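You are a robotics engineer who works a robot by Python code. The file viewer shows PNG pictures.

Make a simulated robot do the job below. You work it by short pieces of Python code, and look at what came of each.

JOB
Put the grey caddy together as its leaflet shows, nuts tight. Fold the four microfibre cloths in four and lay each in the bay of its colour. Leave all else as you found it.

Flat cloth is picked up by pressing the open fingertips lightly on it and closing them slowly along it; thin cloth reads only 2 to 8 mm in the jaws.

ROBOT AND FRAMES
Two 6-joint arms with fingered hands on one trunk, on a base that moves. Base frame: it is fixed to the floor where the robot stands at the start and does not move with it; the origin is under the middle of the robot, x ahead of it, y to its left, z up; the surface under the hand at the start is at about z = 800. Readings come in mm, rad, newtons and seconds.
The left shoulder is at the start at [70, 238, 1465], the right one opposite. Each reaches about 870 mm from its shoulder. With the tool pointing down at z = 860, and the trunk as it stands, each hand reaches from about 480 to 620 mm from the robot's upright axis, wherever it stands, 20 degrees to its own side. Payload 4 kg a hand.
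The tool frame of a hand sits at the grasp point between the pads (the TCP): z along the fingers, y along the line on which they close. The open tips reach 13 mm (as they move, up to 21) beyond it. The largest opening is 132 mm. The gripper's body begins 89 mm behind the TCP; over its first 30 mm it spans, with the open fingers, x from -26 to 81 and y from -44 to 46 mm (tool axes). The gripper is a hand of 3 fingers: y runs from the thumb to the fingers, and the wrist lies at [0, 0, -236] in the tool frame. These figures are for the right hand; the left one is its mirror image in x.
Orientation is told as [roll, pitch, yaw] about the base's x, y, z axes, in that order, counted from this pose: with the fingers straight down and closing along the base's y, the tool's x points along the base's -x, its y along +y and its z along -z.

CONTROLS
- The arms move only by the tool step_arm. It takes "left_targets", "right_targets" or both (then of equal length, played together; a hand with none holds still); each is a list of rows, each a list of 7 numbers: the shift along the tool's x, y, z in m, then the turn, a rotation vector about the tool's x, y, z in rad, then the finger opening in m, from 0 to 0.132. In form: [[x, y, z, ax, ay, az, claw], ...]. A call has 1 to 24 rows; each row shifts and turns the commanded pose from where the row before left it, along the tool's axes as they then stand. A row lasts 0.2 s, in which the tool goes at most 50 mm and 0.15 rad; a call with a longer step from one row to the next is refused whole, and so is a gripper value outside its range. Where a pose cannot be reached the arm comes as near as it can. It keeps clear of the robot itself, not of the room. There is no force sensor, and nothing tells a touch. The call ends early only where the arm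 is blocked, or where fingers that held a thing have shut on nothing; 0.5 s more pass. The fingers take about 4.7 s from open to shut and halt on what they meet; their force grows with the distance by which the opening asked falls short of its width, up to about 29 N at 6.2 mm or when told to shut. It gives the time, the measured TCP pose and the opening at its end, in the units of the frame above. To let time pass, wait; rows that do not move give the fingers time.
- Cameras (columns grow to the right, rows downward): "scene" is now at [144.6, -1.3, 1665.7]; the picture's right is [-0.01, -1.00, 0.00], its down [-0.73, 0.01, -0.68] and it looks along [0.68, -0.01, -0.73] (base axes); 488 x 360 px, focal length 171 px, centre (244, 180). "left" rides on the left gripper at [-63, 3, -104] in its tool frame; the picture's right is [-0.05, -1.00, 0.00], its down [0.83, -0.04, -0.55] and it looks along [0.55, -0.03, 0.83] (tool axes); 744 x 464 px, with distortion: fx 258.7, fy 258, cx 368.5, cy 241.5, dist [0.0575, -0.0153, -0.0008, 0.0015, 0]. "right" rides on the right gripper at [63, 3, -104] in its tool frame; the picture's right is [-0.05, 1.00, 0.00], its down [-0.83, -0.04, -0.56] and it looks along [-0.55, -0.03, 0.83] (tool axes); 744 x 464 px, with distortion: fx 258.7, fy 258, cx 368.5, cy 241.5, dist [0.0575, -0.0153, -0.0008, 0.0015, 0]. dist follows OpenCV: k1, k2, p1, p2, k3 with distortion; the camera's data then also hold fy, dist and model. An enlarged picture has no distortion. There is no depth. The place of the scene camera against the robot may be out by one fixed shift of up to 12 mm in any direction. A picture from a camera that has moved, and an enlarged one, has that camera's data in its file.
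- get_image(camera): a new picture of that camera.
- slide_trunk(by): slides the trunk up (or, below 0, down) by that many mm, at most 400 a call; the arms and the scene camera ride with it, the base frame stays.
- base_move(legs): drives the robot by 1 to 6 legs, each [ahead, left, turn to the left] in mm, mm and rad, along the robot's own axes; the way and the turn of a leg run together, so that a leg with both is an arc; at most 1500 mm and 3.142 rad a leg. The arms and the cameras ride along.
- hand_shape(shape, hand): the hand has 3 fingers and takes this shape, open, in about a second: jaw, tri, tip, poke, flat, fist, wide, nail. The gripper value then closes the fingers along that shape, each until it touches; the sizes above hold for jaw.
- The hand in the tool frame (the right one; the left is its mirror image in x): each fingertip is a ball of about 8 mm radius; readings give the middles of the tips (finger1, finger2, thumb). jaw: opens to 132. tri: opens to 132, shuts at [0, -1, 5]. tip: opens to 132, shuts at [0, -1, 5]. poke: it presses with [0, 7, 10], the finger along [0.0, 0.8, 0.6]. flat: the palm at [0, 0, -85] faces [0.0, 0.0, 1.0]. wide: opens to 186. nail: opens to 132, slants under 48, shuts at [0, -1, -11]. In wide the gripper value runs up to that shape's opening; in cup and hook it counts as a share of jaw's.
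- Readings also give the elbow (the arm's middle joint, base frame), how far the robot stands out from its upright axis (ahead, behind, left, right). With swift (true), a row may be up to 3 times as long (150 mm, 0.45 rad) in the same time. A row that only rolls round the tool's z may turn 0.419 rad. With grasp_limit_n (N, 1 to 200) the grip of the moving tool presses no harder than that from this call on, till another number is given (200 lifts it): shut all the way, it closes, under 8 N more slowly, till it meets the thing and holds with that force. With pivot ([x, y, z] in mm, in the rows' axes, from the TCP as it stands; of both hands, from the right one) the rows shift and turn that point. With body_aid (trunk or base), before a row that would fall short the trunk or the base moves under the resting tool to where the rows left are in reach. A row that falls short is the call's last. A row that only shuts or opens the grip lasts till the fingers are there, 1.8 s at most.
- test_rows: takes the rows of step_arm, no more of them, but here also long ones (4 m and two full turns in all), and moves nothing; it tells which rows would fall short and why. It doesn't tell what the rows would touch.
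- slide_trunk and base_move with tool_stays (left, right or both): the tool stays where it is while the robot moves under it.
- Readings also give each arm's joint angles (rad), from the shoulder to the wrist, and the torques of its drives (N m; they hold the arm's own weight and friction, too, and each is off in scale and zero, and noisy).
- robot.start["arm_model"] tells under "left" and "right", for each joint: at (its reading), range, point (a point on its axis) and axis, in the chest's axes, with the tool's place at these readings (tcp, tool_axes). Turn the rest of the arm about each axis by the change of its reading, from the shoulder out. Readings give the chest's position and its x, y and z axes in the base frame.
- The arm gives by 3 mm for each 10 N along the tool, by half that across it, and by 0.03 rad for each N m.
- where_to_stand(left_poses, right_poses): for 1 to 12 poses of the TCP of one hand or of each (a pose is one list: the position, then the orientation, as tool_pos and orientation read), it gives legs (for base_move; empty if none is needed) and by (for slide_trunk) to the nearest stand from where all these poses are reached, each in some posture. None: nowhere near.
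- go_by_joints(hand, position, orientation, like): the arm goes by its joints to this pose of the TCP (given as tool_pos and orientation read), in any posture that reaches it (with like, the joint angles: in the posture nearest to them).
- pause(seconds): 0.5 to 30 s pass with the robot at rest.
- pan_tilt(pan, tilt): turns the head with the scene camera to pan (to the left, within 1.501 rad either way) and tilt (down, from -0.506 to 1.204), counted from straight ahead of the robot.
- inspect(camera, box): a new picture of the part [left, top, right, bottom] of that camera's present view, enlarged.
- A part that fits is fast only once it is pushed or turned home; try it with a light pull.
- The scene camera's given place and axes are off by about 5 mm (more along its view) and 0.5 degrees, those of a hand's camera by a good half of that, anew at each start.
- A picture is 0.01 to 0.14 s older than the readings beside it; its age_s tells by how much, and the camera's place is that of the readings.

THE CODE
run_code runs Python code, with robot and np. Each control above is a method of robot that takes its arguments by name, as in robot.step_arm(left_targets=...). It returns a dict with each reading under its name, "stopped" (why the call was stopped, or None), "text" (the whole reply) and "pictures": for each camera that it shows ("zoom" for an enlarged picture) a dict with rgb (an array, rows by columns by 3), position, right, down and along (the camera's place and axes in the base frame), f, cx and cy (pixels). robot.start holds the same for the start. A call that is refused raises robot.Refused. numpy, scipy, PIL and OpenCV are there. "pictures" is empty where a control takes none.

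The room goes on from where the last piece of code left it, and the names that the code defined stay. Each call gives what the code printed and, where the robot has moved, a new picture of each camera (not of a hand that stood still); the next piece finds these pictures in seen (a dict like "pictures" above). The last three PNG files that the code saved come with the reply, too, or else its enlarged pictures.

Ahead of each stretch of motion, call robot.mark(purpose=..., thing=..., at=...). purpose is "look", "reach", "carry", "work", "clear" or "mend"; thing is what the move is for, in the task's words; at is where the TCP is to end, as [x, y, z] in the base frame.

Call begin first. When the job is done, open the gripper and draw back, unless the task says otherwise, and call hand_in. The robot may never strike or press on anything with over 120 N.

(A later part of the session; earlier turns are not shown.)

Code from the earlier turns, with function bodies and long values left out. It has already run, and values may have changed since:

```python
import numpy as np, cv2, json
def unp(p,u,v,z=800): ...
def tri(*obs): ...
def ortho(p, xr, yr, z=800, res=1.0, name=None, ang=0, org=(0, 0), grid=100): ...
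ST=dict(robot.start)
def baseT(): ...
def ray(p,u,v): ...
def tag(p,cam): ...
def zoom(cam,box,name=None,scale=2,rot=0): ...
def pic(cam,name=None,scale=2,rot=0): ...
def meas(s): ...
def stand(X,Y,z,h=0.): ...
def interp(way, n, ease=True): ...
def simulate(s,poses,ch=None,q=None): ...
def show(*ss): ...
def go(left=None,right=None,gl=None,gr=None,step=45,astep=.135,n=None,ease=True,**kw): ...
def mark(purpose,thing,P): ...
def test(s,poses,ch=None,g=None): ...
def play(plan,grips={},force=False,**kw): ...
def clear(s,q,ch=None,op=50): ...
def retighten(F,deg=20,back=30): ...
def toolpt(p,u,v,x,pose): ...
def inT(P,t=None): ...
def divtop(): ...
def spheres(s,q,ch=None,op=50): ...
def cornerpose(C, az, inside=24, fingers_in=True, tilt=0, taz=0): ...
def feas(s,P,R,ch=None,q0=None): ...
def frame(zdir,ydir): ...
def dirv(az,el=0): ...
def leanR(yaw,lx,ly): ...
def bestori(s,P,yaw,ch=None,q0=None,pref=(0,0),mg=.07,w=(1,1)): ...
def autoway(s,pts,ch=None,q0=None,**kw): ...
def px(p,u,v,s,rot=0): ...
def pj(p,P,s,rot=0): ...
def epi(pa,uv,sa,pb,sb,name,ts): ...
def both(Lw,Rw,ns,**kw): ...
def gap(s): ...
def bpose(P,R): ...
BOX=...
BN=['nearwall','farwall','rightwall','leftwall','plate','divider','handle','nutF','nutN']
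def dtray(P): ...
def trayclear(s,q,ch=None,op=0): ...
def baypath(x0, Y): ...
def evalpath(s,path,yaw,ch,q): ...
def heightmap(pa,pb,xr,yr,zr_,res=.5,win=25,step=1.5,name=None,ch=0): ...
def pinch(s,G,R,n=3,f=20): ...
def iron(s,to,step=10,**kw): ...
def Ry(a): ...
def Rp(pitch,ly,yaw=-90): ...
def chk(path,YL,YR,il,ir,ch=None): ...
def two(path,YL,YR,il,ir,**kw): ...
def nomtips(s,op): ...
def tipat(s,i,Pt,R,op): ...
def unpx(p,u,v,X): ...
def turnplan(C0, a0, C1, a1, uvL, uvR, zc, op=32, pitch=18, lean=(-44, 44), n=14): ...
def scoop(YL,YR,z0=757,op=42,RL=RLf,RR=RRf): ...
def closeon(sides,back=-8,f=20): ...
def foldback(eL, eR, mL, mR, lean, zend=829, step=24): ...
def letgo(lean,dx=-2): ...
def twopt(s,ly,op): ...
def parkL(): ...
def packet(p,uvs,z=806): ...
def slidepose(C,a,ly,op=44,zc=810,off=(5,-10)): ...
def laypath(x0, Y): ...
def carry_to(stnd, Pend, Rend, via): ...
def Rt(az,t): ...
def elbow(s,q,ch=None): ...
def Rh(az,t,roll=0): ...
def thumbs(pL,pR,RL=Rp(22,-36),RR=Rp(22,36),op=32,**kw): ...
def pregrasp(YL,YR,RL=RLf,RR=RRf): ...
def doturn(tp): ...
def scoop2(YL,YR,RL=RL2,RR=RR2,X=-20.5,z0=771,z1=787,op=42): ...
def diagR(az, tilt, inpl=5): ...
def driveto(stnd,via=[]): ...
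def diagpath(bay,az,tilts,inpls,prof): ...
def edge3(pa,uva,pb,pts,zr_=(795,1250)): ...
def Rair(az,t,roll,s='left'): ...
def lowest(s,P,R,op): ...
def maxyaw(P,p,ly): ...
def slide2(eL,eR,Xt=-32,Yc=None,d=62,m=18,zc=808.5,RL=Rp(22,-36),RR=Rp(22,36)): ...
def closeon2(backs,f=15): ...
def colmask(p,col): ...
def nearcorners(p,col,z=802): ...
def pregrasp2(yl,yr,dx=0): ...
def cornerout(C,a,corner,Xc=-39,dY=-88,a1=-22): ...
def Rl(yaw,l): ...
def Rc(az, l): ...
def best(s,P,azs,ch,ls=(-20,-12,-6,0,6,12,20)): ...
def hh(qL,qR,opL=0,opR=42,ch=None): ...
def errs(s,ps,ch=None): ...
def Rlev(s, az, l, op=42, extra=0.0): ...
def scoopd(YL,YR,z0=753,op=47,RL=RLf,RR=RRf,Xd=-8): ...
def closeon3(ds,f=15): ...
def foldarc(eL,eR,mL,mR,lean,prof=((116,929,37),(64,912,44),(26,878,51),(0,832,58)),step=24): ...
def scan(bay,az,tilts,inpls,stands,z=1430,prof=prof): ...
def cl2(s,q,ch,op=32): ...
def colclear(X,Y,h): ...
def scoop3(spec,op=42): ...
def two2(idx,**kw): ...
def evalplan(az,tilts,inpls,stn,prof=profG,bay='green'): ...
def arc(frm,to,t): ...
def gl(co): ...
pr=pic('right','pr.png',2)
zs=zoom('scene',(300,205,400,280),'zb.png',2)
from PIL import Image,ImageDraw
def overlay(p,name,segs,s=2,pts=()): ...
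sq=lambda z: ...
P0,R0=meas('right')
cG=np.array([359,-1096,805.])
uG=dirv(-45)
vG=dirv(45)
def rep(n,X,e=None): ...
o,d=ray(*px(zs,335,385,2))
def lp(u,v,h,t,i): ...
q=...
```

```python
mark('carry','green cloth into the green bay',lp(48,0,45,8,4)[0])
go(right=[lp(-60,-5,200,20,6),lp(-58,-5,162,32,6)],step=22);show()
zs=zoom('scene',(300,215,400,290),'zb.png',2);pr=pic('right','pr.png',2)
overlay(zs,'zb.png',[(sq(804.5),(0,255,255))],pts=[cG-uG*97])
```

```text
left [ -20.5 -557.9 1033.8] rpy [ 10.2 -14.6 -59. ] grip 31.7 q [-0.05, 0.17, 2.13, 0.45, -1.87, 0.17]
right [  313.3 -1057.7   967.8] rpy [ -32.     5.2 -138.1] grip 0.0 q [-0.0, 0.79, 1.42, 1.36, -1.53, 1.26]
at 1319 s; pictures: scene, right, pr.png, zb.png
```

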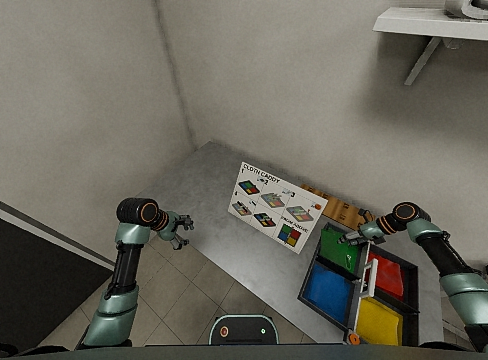

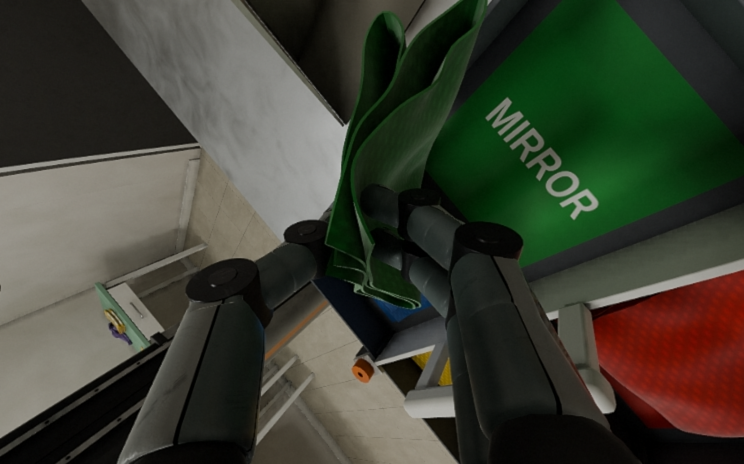

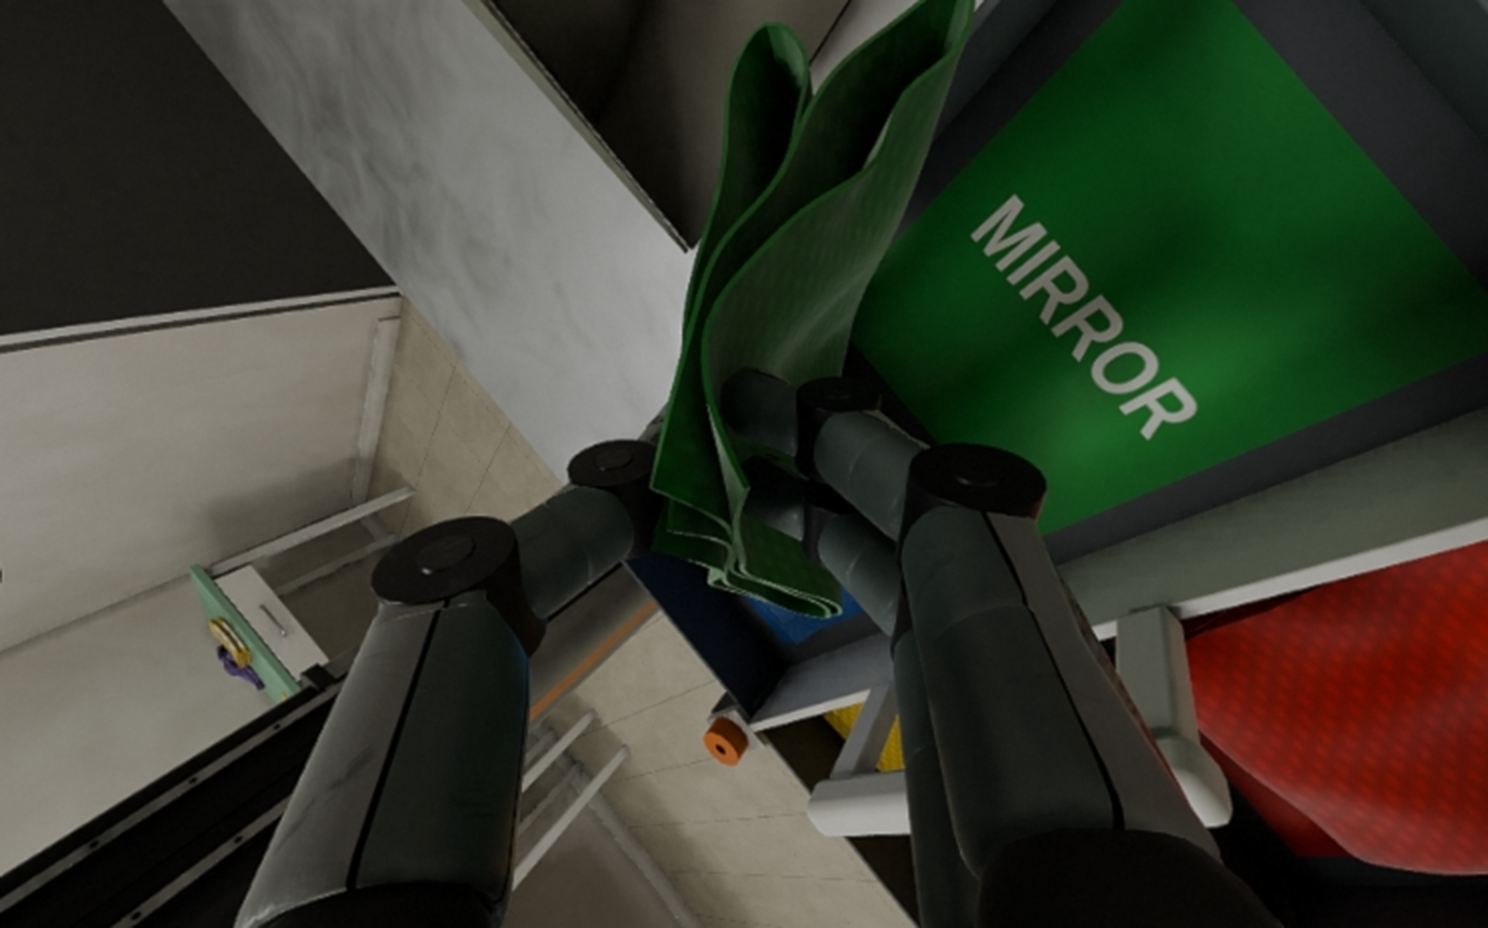

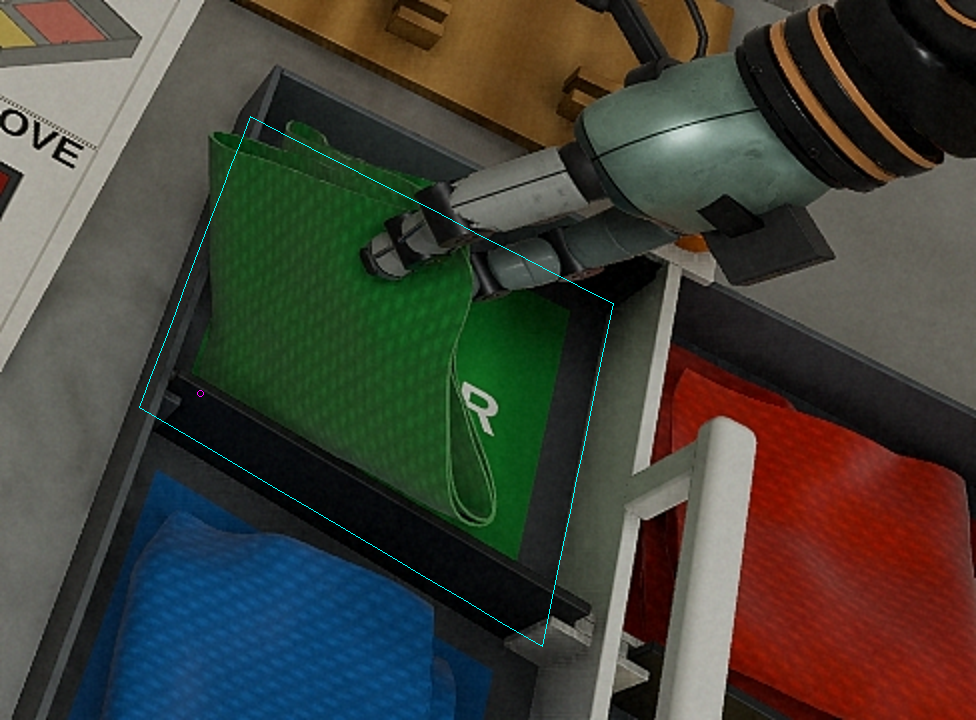

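```python
P0,R0=meas('right');z4=zoom('scene',(312,240,342,263),'zc.png',2)
o,d=ray(*px(zs,203,372,2))
for z in(806,815,825,835):
    X=o+d*(z-o[2])/d[2];rep('tip@',X,(round(np.linalg.norm(X-P0)),pj(pr,np.array([X]),2).round()))
rep('right',*tri(px(zs,485,522,2),px(pr,838,608,2)))
rep('botleaf',*tri(px(zs,213,137,2),px(pr,772,25,2)))
```

```text
tip@ [  301. -1025.   806.] u,v,h -91 9 1 | from TCP -32 14 -162 (165, array([[856., 289.]]))
tip@ [  296. -1024.   815.] u,v,h -95 6 10 | from TCP -36 12 -153 (157, array([[839., 296.]]))
tip@ [  291. -1022.   825.] u,v,h -100 4 20 | from TCP -41 9 -143 (149, array([[820., 305.]]))
tip@ [  286. -1020.   835.] u,v,h -105 2 30 | from TCP -46 7 -133 (141, array([[801., 314.]]))
right [  255. -1123.   906.] u,v,h -55 -93 101 | from TCP 5 -88 -62 [1.3, 1.3]
botleaf [ 361. -979.  903.] u,v,h -81 84 98 | from TCP -22 89 -64 [0.0, 0.0]
at 1319 s; pictures: zc.png
```

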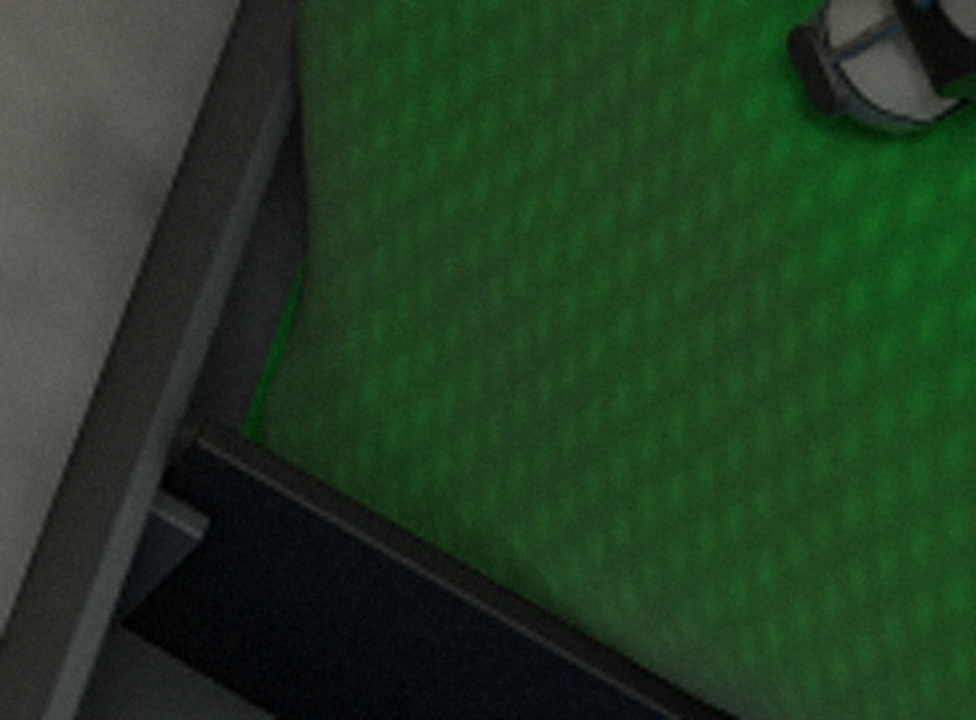

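```python
go(right=[lp(*s_) for s_ in[(-50,-5,150,33,6),(-22,-5,135,34,6),(8,-4,114,32,6),(31,-3,83,23,5),(48,-2,45,10,4)]],step=16);show();print(gap('right'))
zs=zoom('scene',(300,215,400,290),'zb.png',2);pr=pic('right','pr.png',2)
```

```text
left [ -20.2 -557.9 1033.8] rpy [ 10.2 -14.6 -59. ] grip 31.7 q [-0.05, 0.17, 2.13, 0.45, -1.87, 0.17]
right [  391.  -1131.6   849.9] rpy [ -10.     4.  -135.8] grip 0.0 q [0.2, 0.62, 0.96, 0.83, -1.3, 0.98]
[20.9 22.2 17.8]
at 1323 s; pictures: scene, right, zb.png, pr.png
```

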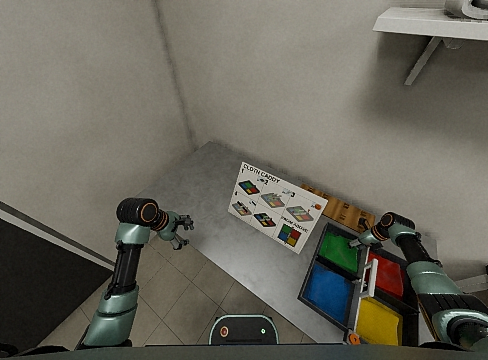

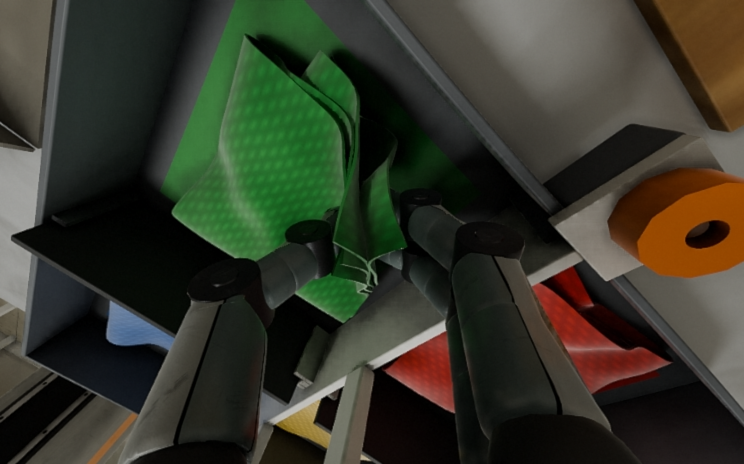

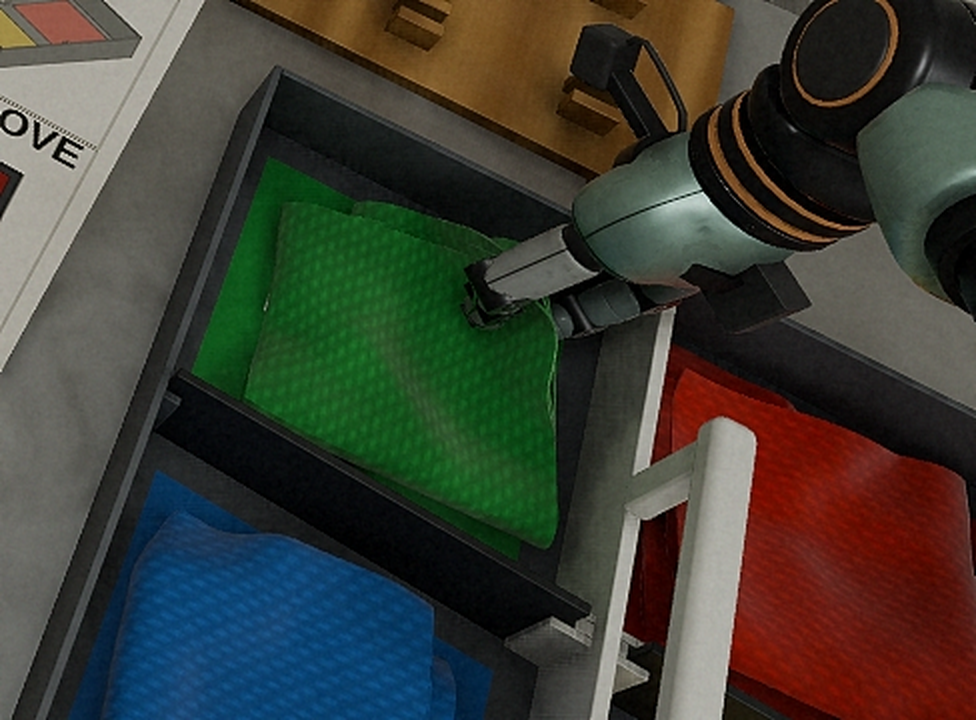

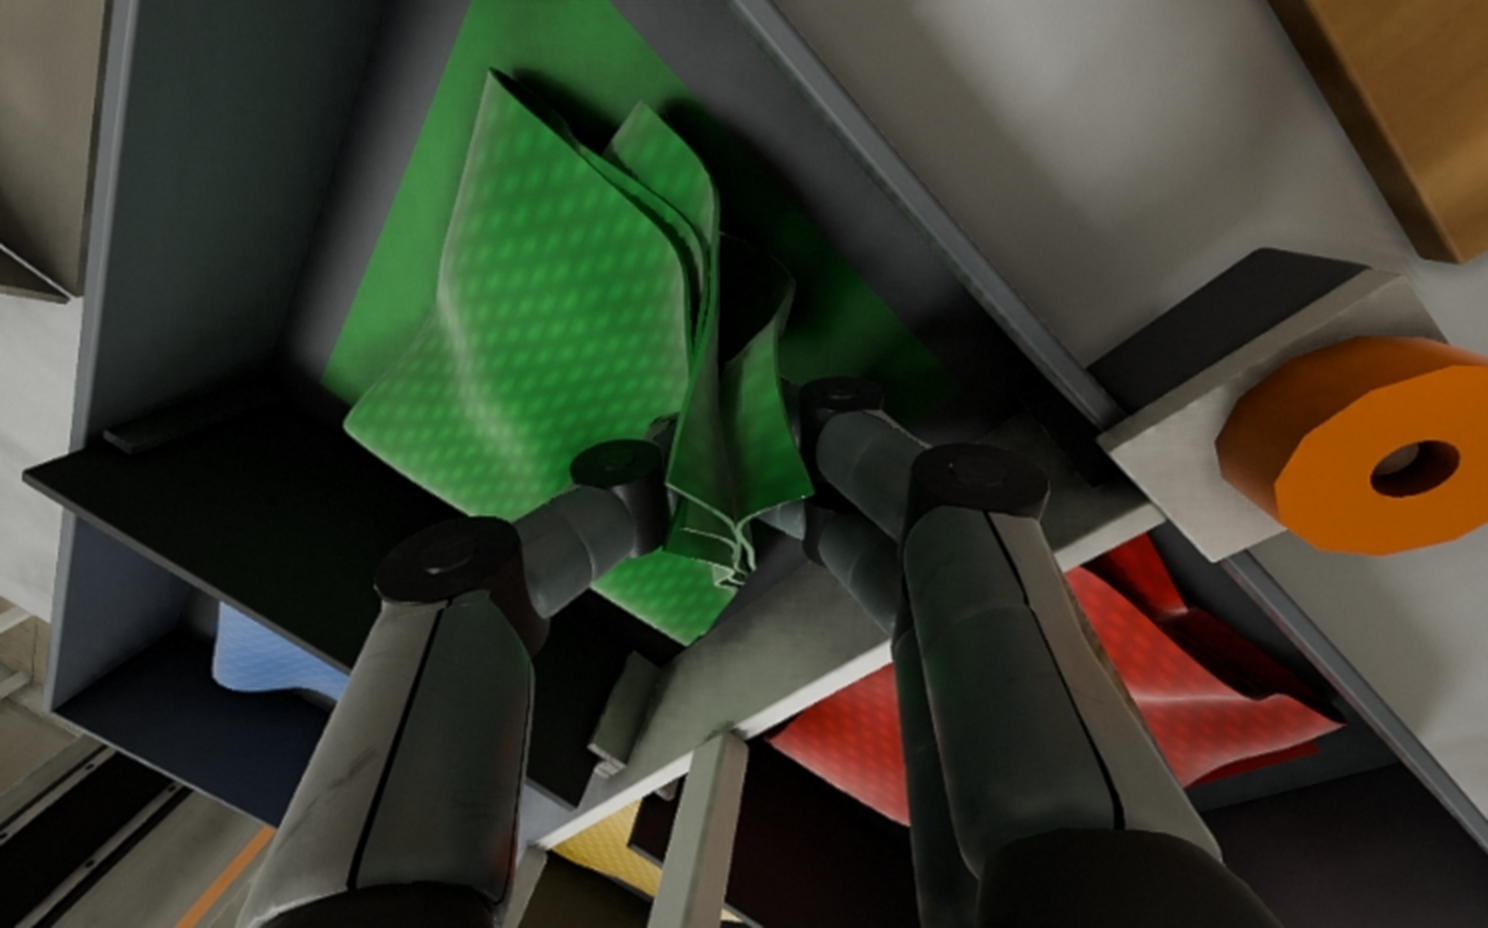

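```python
P0,R0=meas('right')
rep('tcp',P0)
rep('tip',*tri(px(zs,243,402,2),px(pr,345,428,2)))
rep('upper leaf',*tri(px(zs,284,202,2),px(pr,492,69,2)))
rep('lower leaf',*tri(px(zs,360,202,2),px(pr,643,101,2)))
rep('right',*tri(px(zs,548,548,2),px(pr,692,645,2)))
rep('hump',*tri(px(zs,268,305,2),px(pr,438,300,2)))
z4=zoom('right',(220,20,420,200),'zr.png',1)
```

```text
tcp [  391. -1132.   850.] u,v,h 48 -3 45 | from TCP 0 0 0 None
tip [  290. -1043.   820.] u,v,h -86 -11 15 | from TCP -134 -9 -30 [0.4, 0.4]
upper leaf [  406. -1034.   811.] u,v,h -11 77 6 | from TCP -58 80 -39 [1.3, 1.3]
lower leaf [  426. -1066.   815.] u,v,h 26 68 10 | from TCP -22 71 -35 [1.0, 1.0]
right [  305. -1179.   819.] u,v,h 20 -97 14 | from TCP -27 -94 -31 [2.2, 2.2]
hump [  347. -1044.   811.] u,v,h -45 29 6 | from TCP -93 31 -39 [2.7, 2.7]
at 1323 s; pictures: zr.png
```

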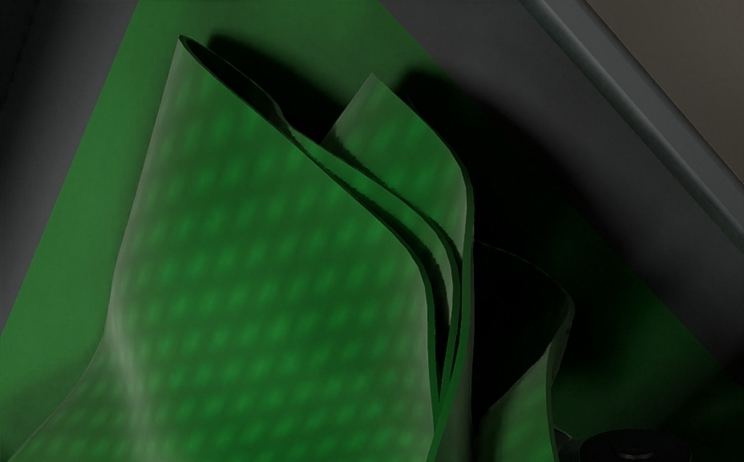

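```python
P,R=meas('right');mark('clear','green cloth',P+uG*6+[0,0,110])
go(right=[(P+uG*2+[0,0,2],R)],n=3,gr=[10,16,20],ease=False)
go(right=[(P+uG*6+[0,0,14],R),(P+uG*16+[0,0,34],R),(P+uG*20+[0,0,62],R),(P+uG*6+[0,0,110],R)],step=20,gr=20);show()
zs=zoom('scene',(300,215,400,290),'zb.png',2);pr=pic('right','pr.png',2)
```

```text
left [ -20.2 -557.8 1033.7] rpy [ 10.2 -14.6 -59. ] grip 31.7 q [-0.05, 0.17, 2.13, 0.45, -1.87, 0.17]
right [  394.9 -1135.7   959.2] rpy [ -10.4    4.  -135.7] grip 18.9 q [0.08, 0.83, 1.34, 1.02, -1.49, 1.2]
at 1327 s; pictures: scene, right, zb.png, pr.png
```

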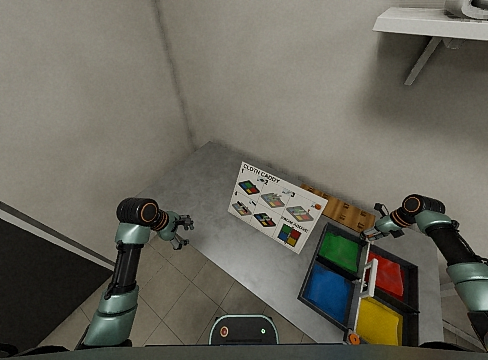

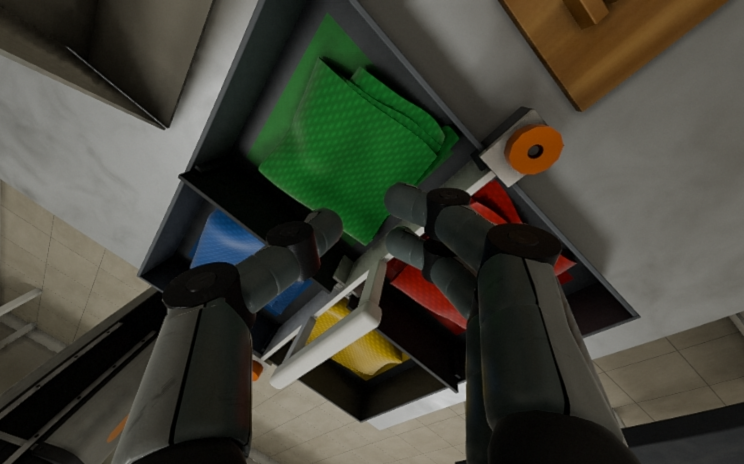

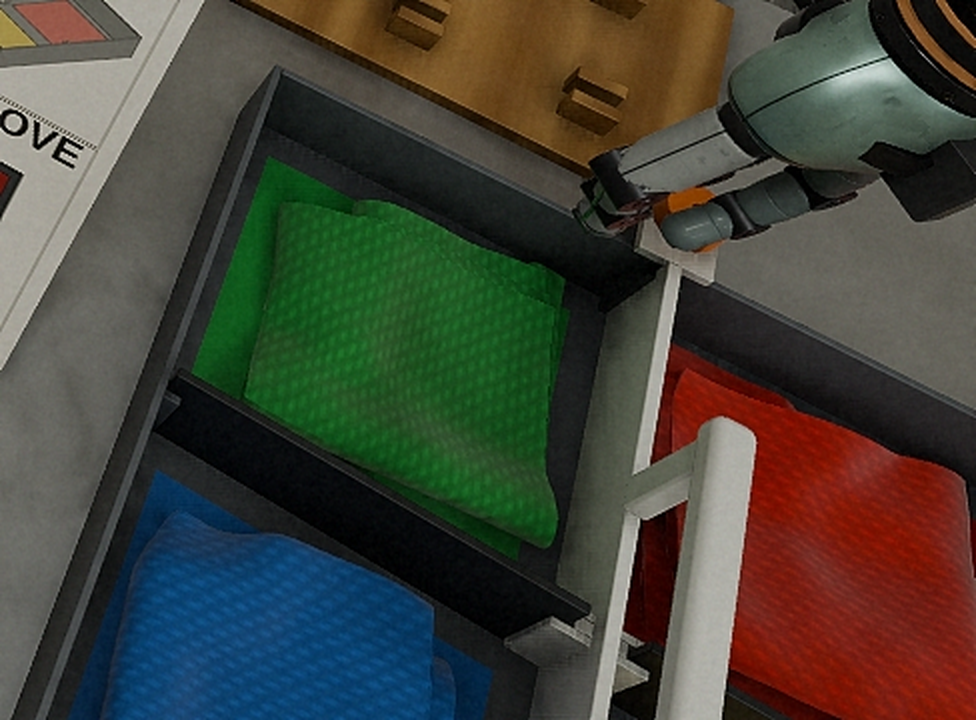

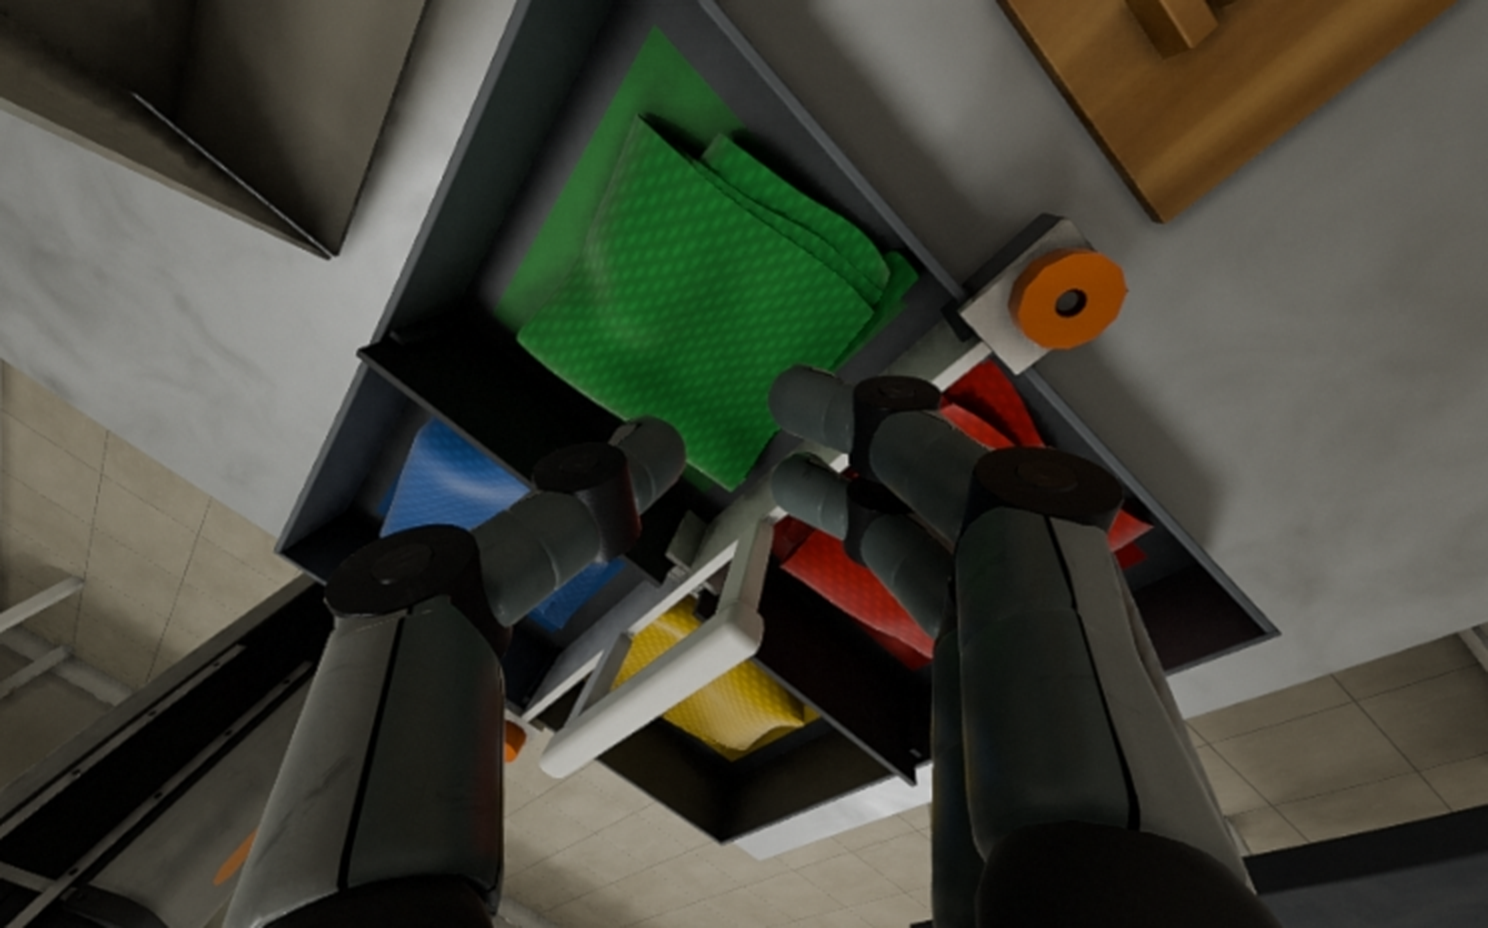

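```python
z4=zoom('right',(320,40,480,190),'zr.png',2);z5=zoom('scene',(320,230,366,276),'zc.png',2)
P0,R0=meas('right')
rep('tip',*tri(px(zs,243,402,2),px(pr,517,338,2)))
rep('upper leaf',*tri(px(zs,281,201,2),px(pr,641,115,2)))
rep('lower leaf',*tri(px(zs,360,201,2),px(pr,720,134,2)))
rep('right',*tri(px(zs,548,548,2),px(pr,731,492,2)))
rep('open corner',*tri(px(zs,565,277,2),px(pr,918,277,2)))
```

```text
tip [  291. -1043.   819.] u,v,h -85 -11 14 | from TCP -139 -8 -140 [0.1, 0.1]
upper leaf [  408. -1034.   808.] u,v,h -10 78 3 | from TCP -63 81 -151 [1.8, 1.8]
lower leaf [  425. -1065.   817.] u,v,h 25 69 12 | from TCP -28 71 -143 [0.8, 0.8]
right [  305. -1178.   818.] u,v,h 20 -96 13 | from TCP -34 -94 -142 [1.4, 1.4]
open corner [  444. -1162.   814.] u,v,h 107 13 9 | from TCP 54 16 -145 [1.0, 1.0]
at 1327 s; pictures: zr.png, zc.png
```

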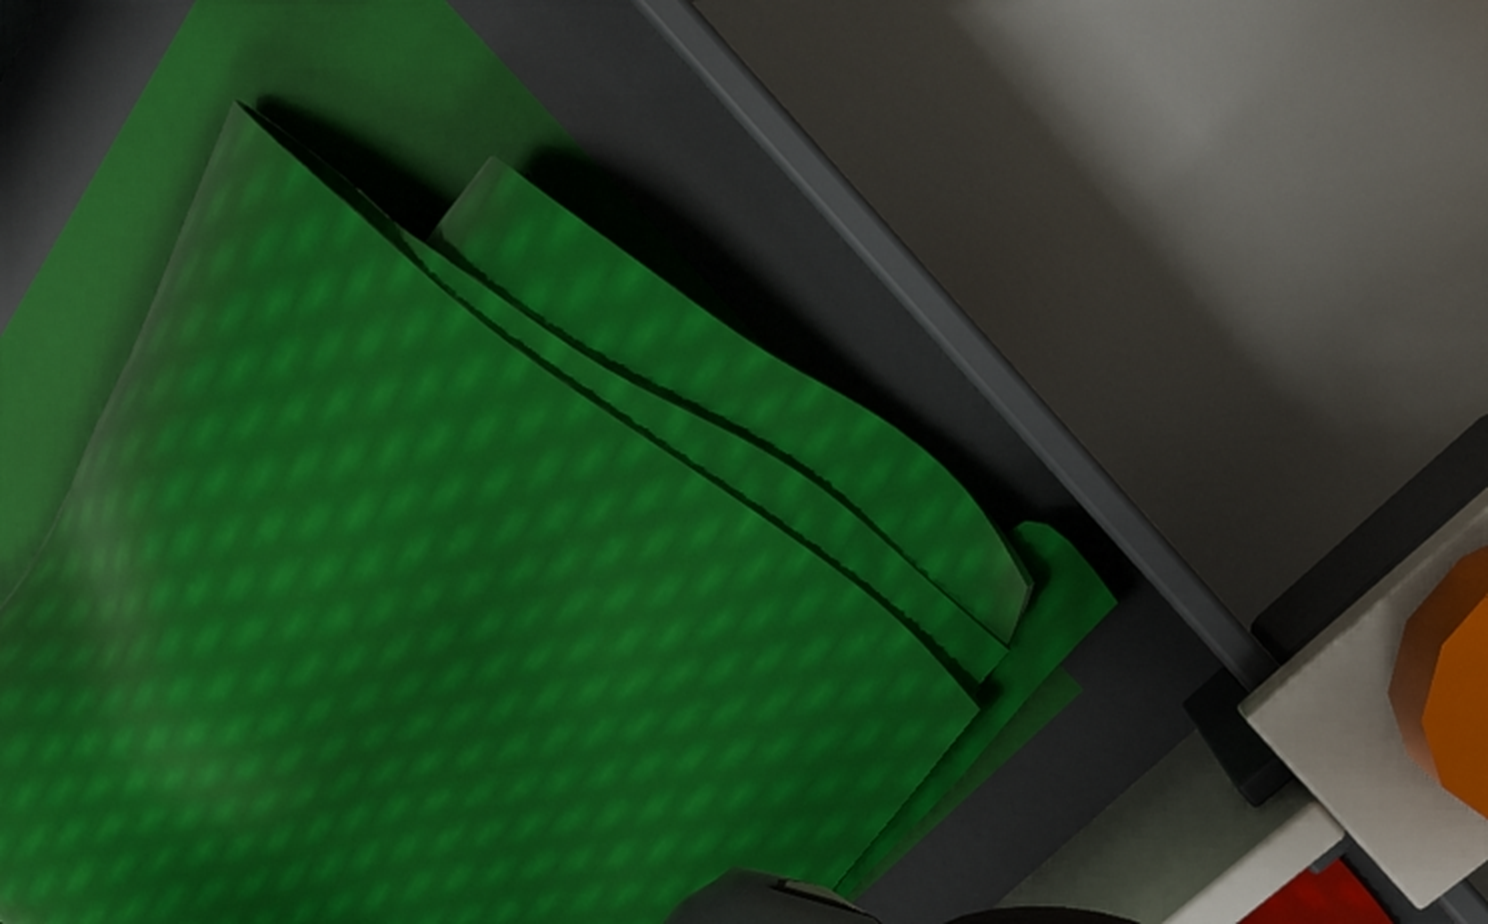

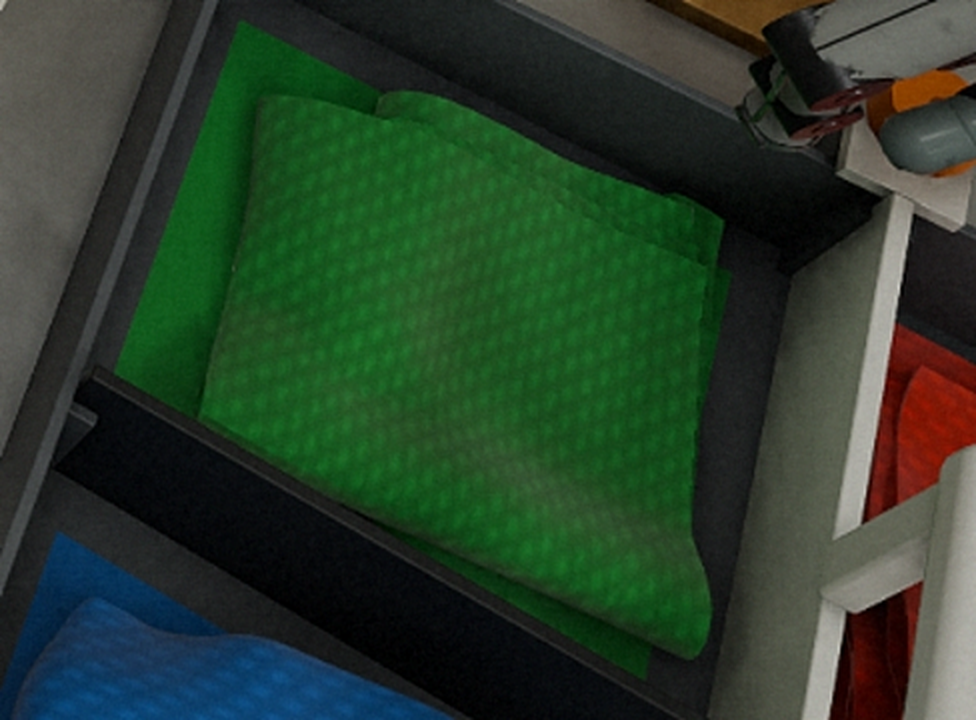

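```python
for n,uv_,z in(('c1',(980,708),822),('c2',(1008,648),820),('c3',(1033,585),817),('c4',(1116,602),812)):
    print(n,unp(*px(z4,*uv_,2),z).round())
za=zoom('scene',(355,245,425,305),'za.png',2);zb_=zoom('scene',(295,255,365,325),'zb.png',2);zc_=zoom('scene',(350,290,425,350),'zc.png',2)
```

```text
c1 [  423. -1160.   822.]
c2 [  431. -1157.   820.]
c3 [  438. -1153.   817.]
c4 [  444. -1164.   812.]
at 1327 s; pictures: za.png, zb.png, zc.png
```

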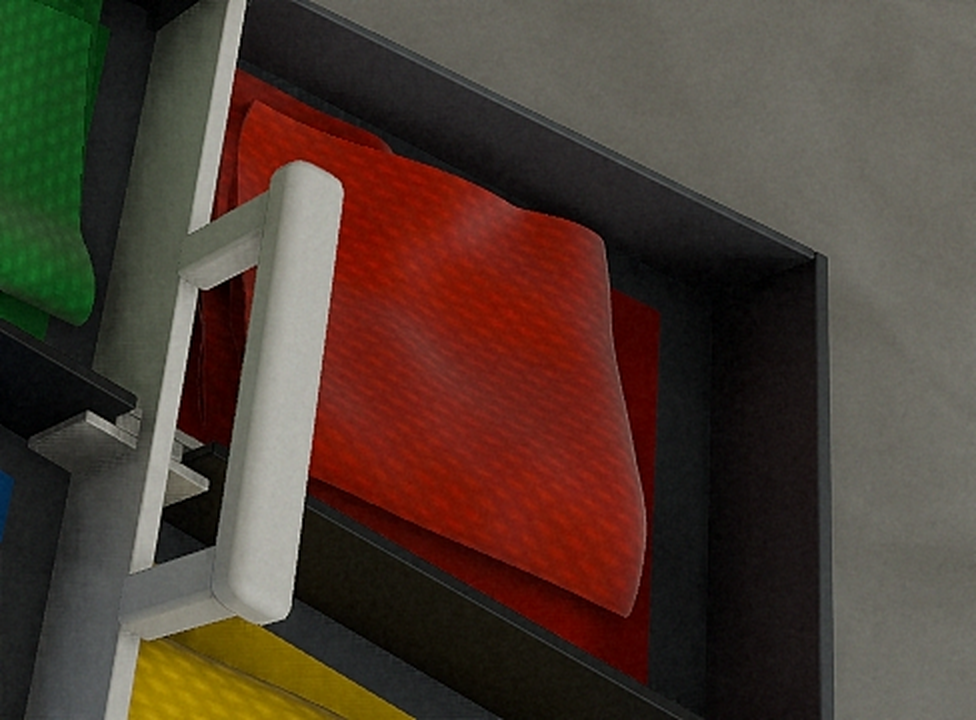

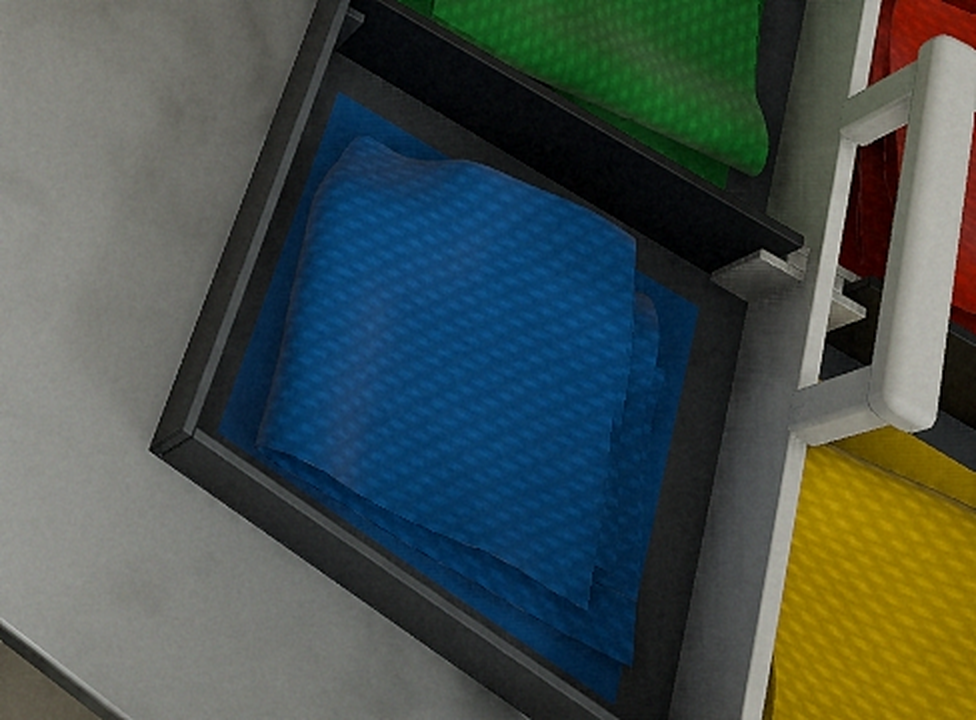

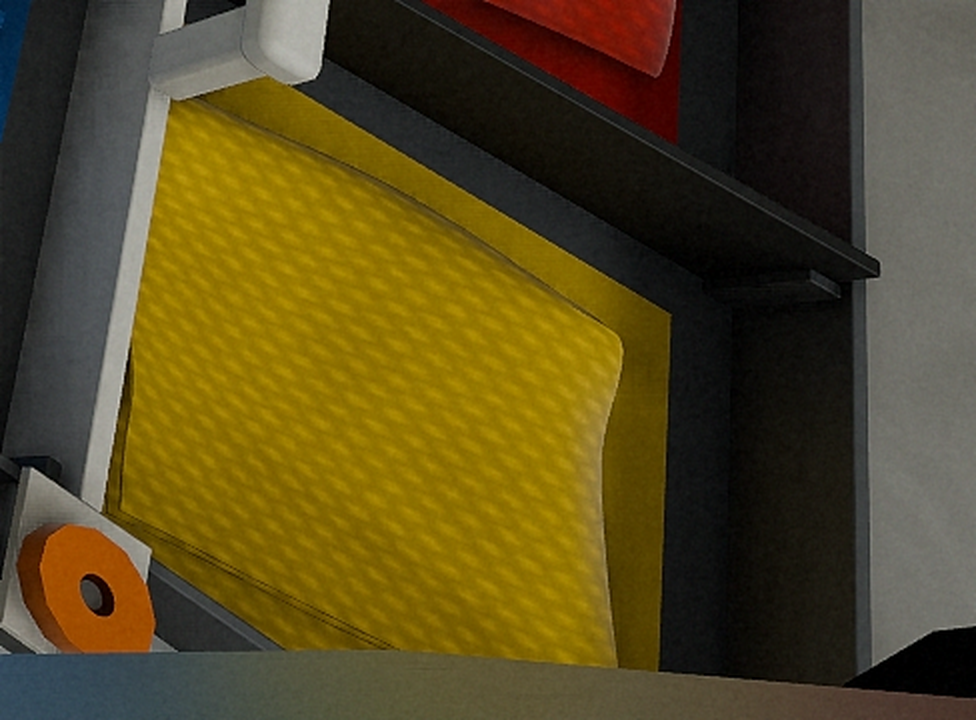

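```python
Pe,Re=bpose((410,-370,1045),diagR(-62,0,4));P0,R0=meas('right')
wp=interp([(P0,R0),(P0+[-15,5,60],diagR(-45,6,4)),(Pe,Re)],7)
r=simulate('right',wp);print(Pe,r[:2]);ops=np.linspace(25,85,7)
for (P,R),q,o in zip(wp,r[2],ops): print(P.round(),trayclear('right',q,None,o),clear('right',q,None,o))
print(test('right',wp))
```

```text
[  300.5 -1035.7  1045. ] (0.06428636268743407, 0.18667777186659396)
[  390. -1134.   978.] (62, 'handle', 'finger') leaflet 152 (cam) wall 233 (cam)
[  383. -1132.  1008.] (75, 'handle', 'finger') leaflet 150 (cam) wall 243 (cam)
[  368. -1117.  1023.] (85, 'handle', 'finger') leaflet 134 (cam) wall 262 (cam)
[  349. -1094.  1029.] (95, 'handle', 'finger') leaflet 111 (cam) wall 286 (cam)
[  330. -1071.  1035.] (110, 'handle', 'finger') leaflet 95 (cam) wall 307 (finger)
[  311. -1048.  1042.] (130, 'handle', 'finger') leaflet 90 (cam) wall 323 (finger)
[  301. -1036.  1045.] (141, 'handle', 'finger') leaflet 93 (cam) wall 331 (finger)
None
at 1327 s; pictures: scene
```

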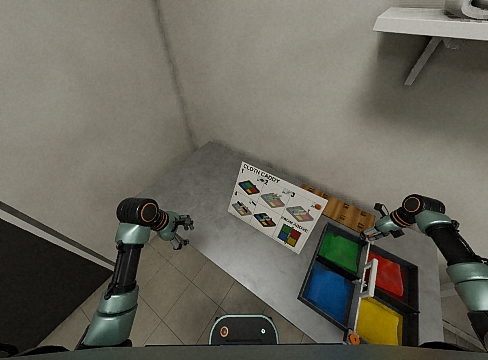

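```python
fin2=(-440,-960,0.)
for t in np.linspace(0,1,5):
    X,Y,h=arc(baseT(),fin2,t);ch=stand(X,Y,1450,h)
    print(trayclear('right',r[2][-1],ch,85),clear('right',r[2][-1],ch,85),clear('left',np.array(ST['left_joint angles']),ch,85))
mark('clear','caddy',[-30,-1330,1045])
PL,RL_=meas('left')
play(dict(right=wp,left=[(PL,RL_)]*7),dict(right=ops,left=np.linspace(39,85,7)))
driveto(fin2);show()
zs=zoom('scene',(250,160,380,258),'zb.png',2);pr=pic('right','pr.png',2)
```

```text
(142, 'handle', 'finger') leaflet 95 (cam) wall 332 (finger) leaflet 300 (finger) wall 667 (finger)
(92, 'handle', 'finger') leaflet 180 (cam) wall 401 (finger) leaflet 290 (finger) wall 655 (finger)
(98, 'handle', 'finger') leaflet 284 (cam) wall 479 (cam) leaflet 287 (finger) wall 651 (finger)
(159, 'nutN', 'finger') leaflet 389 (cam) wall 563 (cam) leaflet 291 (finger) wall 656 (finger)
(195, 'nearwall', 'finger') leaflet 491 (cam) wall 656 (cam) leaflet 300 (finger) wall 666 (finger)
base [-438.8 -961.9    0. ]
left [ -26.6 -752.6 1034. ] rpy [ 10.2 -14.6 -92.9] grip 84.0 q [-0.05, 0.17, 2.13, 0.45, -1.87, 0.17]
right [  -26.7 -1328.3  1046.1] rpy [   0.4    4.  -151.9] grip 83.0 q [-0.02, 0.71, 2.02, 0.76, -1.82, 1.39]
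at 1331 s; pictures: scene, right, left, zb.png, pr.png
```

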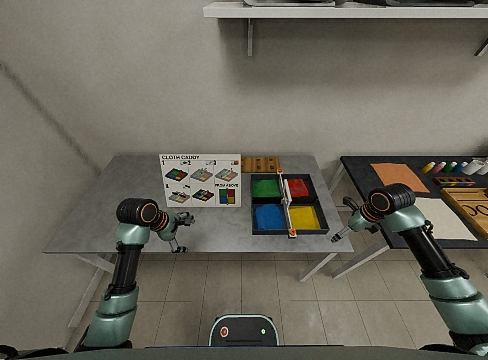

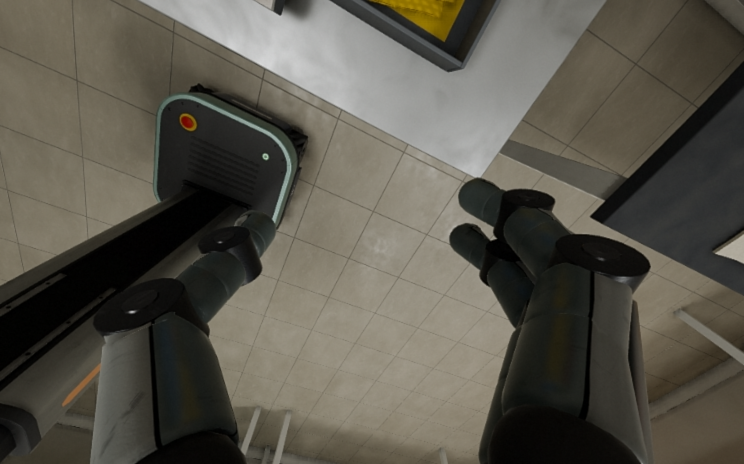

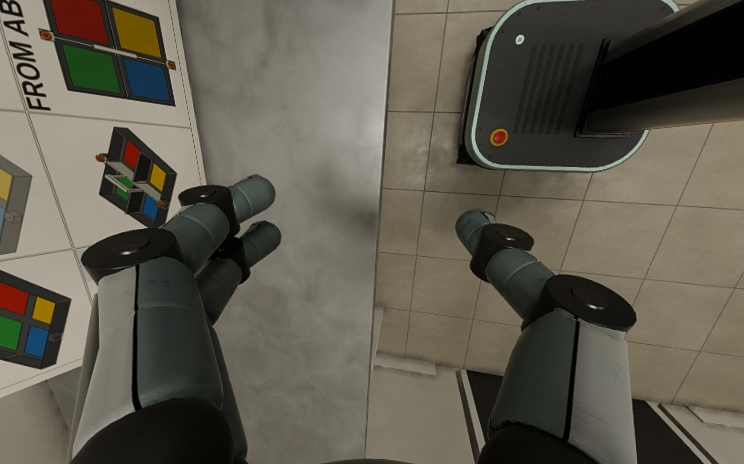

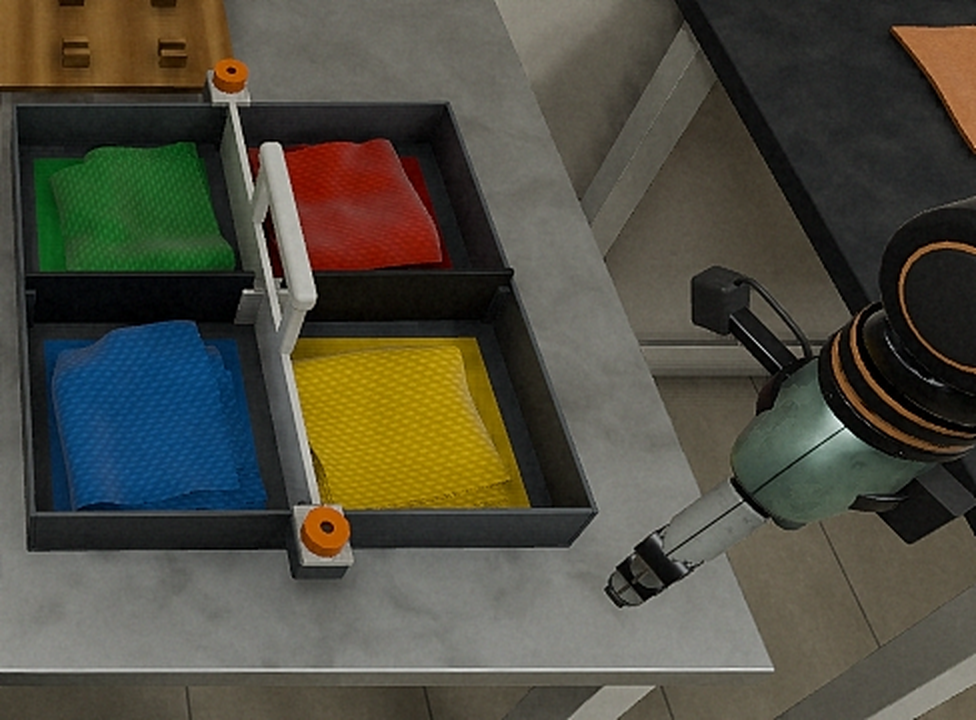

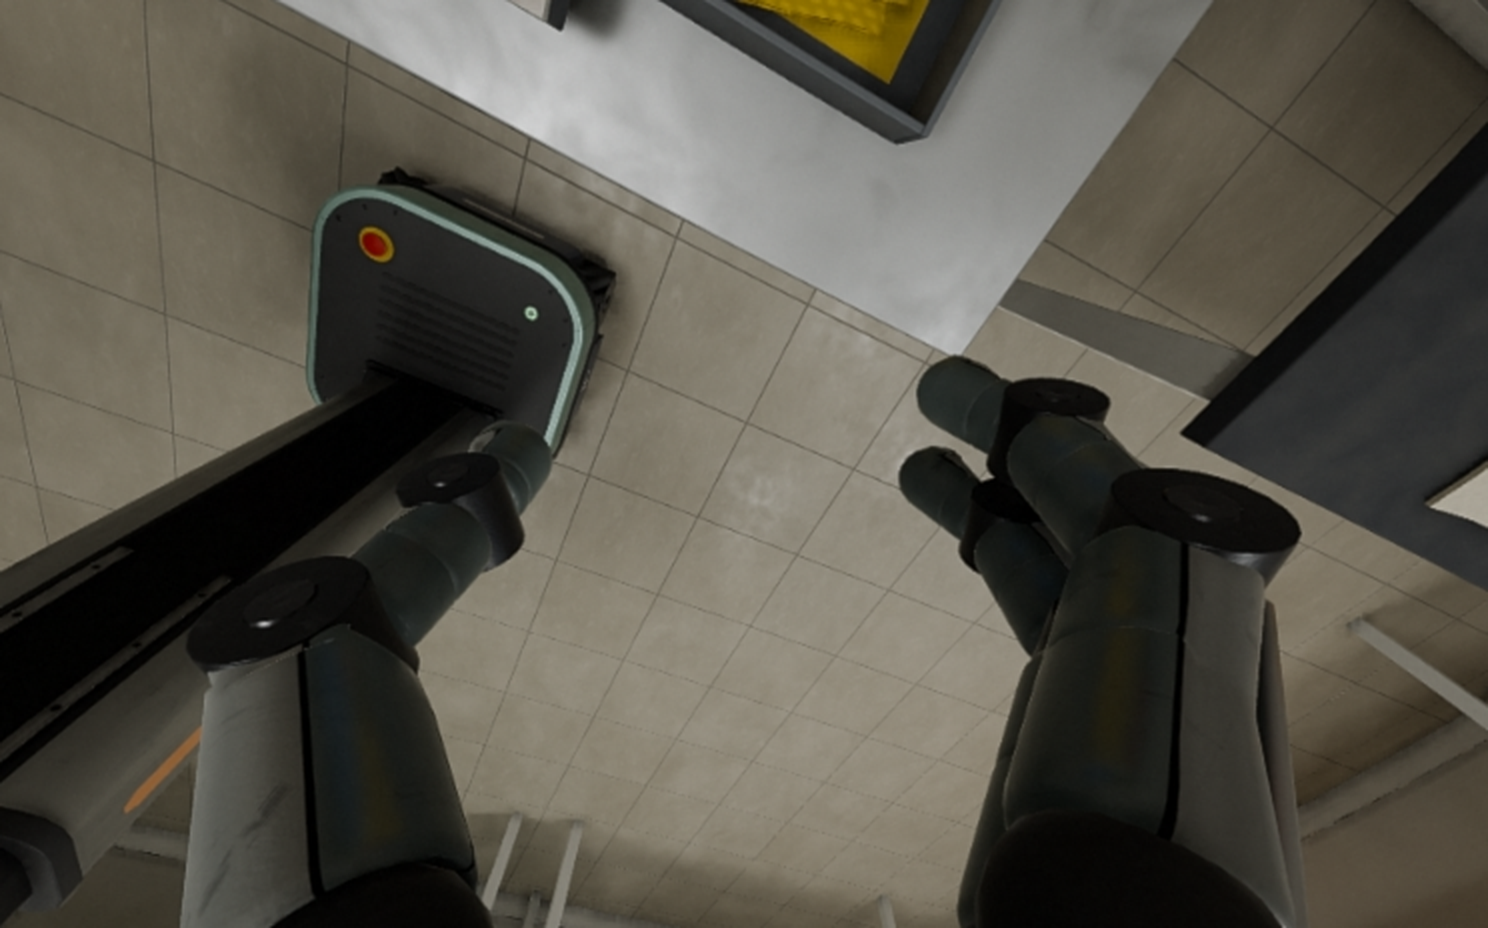

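```python
za=zoom('scene',(155,148,245,212),'za.png',2);zb_=zoom('scene',(238,150,338,244),'zb.png',2)
p0=tag(robot.start['pictures']['scene'],'scene');p1=pic('scene')
A0=ortho(p0,(-50,720),(-1600,150),z=801,res=1.6,grid=0);A1=ortho(p1,(-50,720),(-1600,150),z=801,res=1.6,grid=0)
Image.fromarray(np.vstack([A0,A1])).save('cmp.png')
```

```text
at 1331 s; pictures: za.png, zb.png, cmp.png
```

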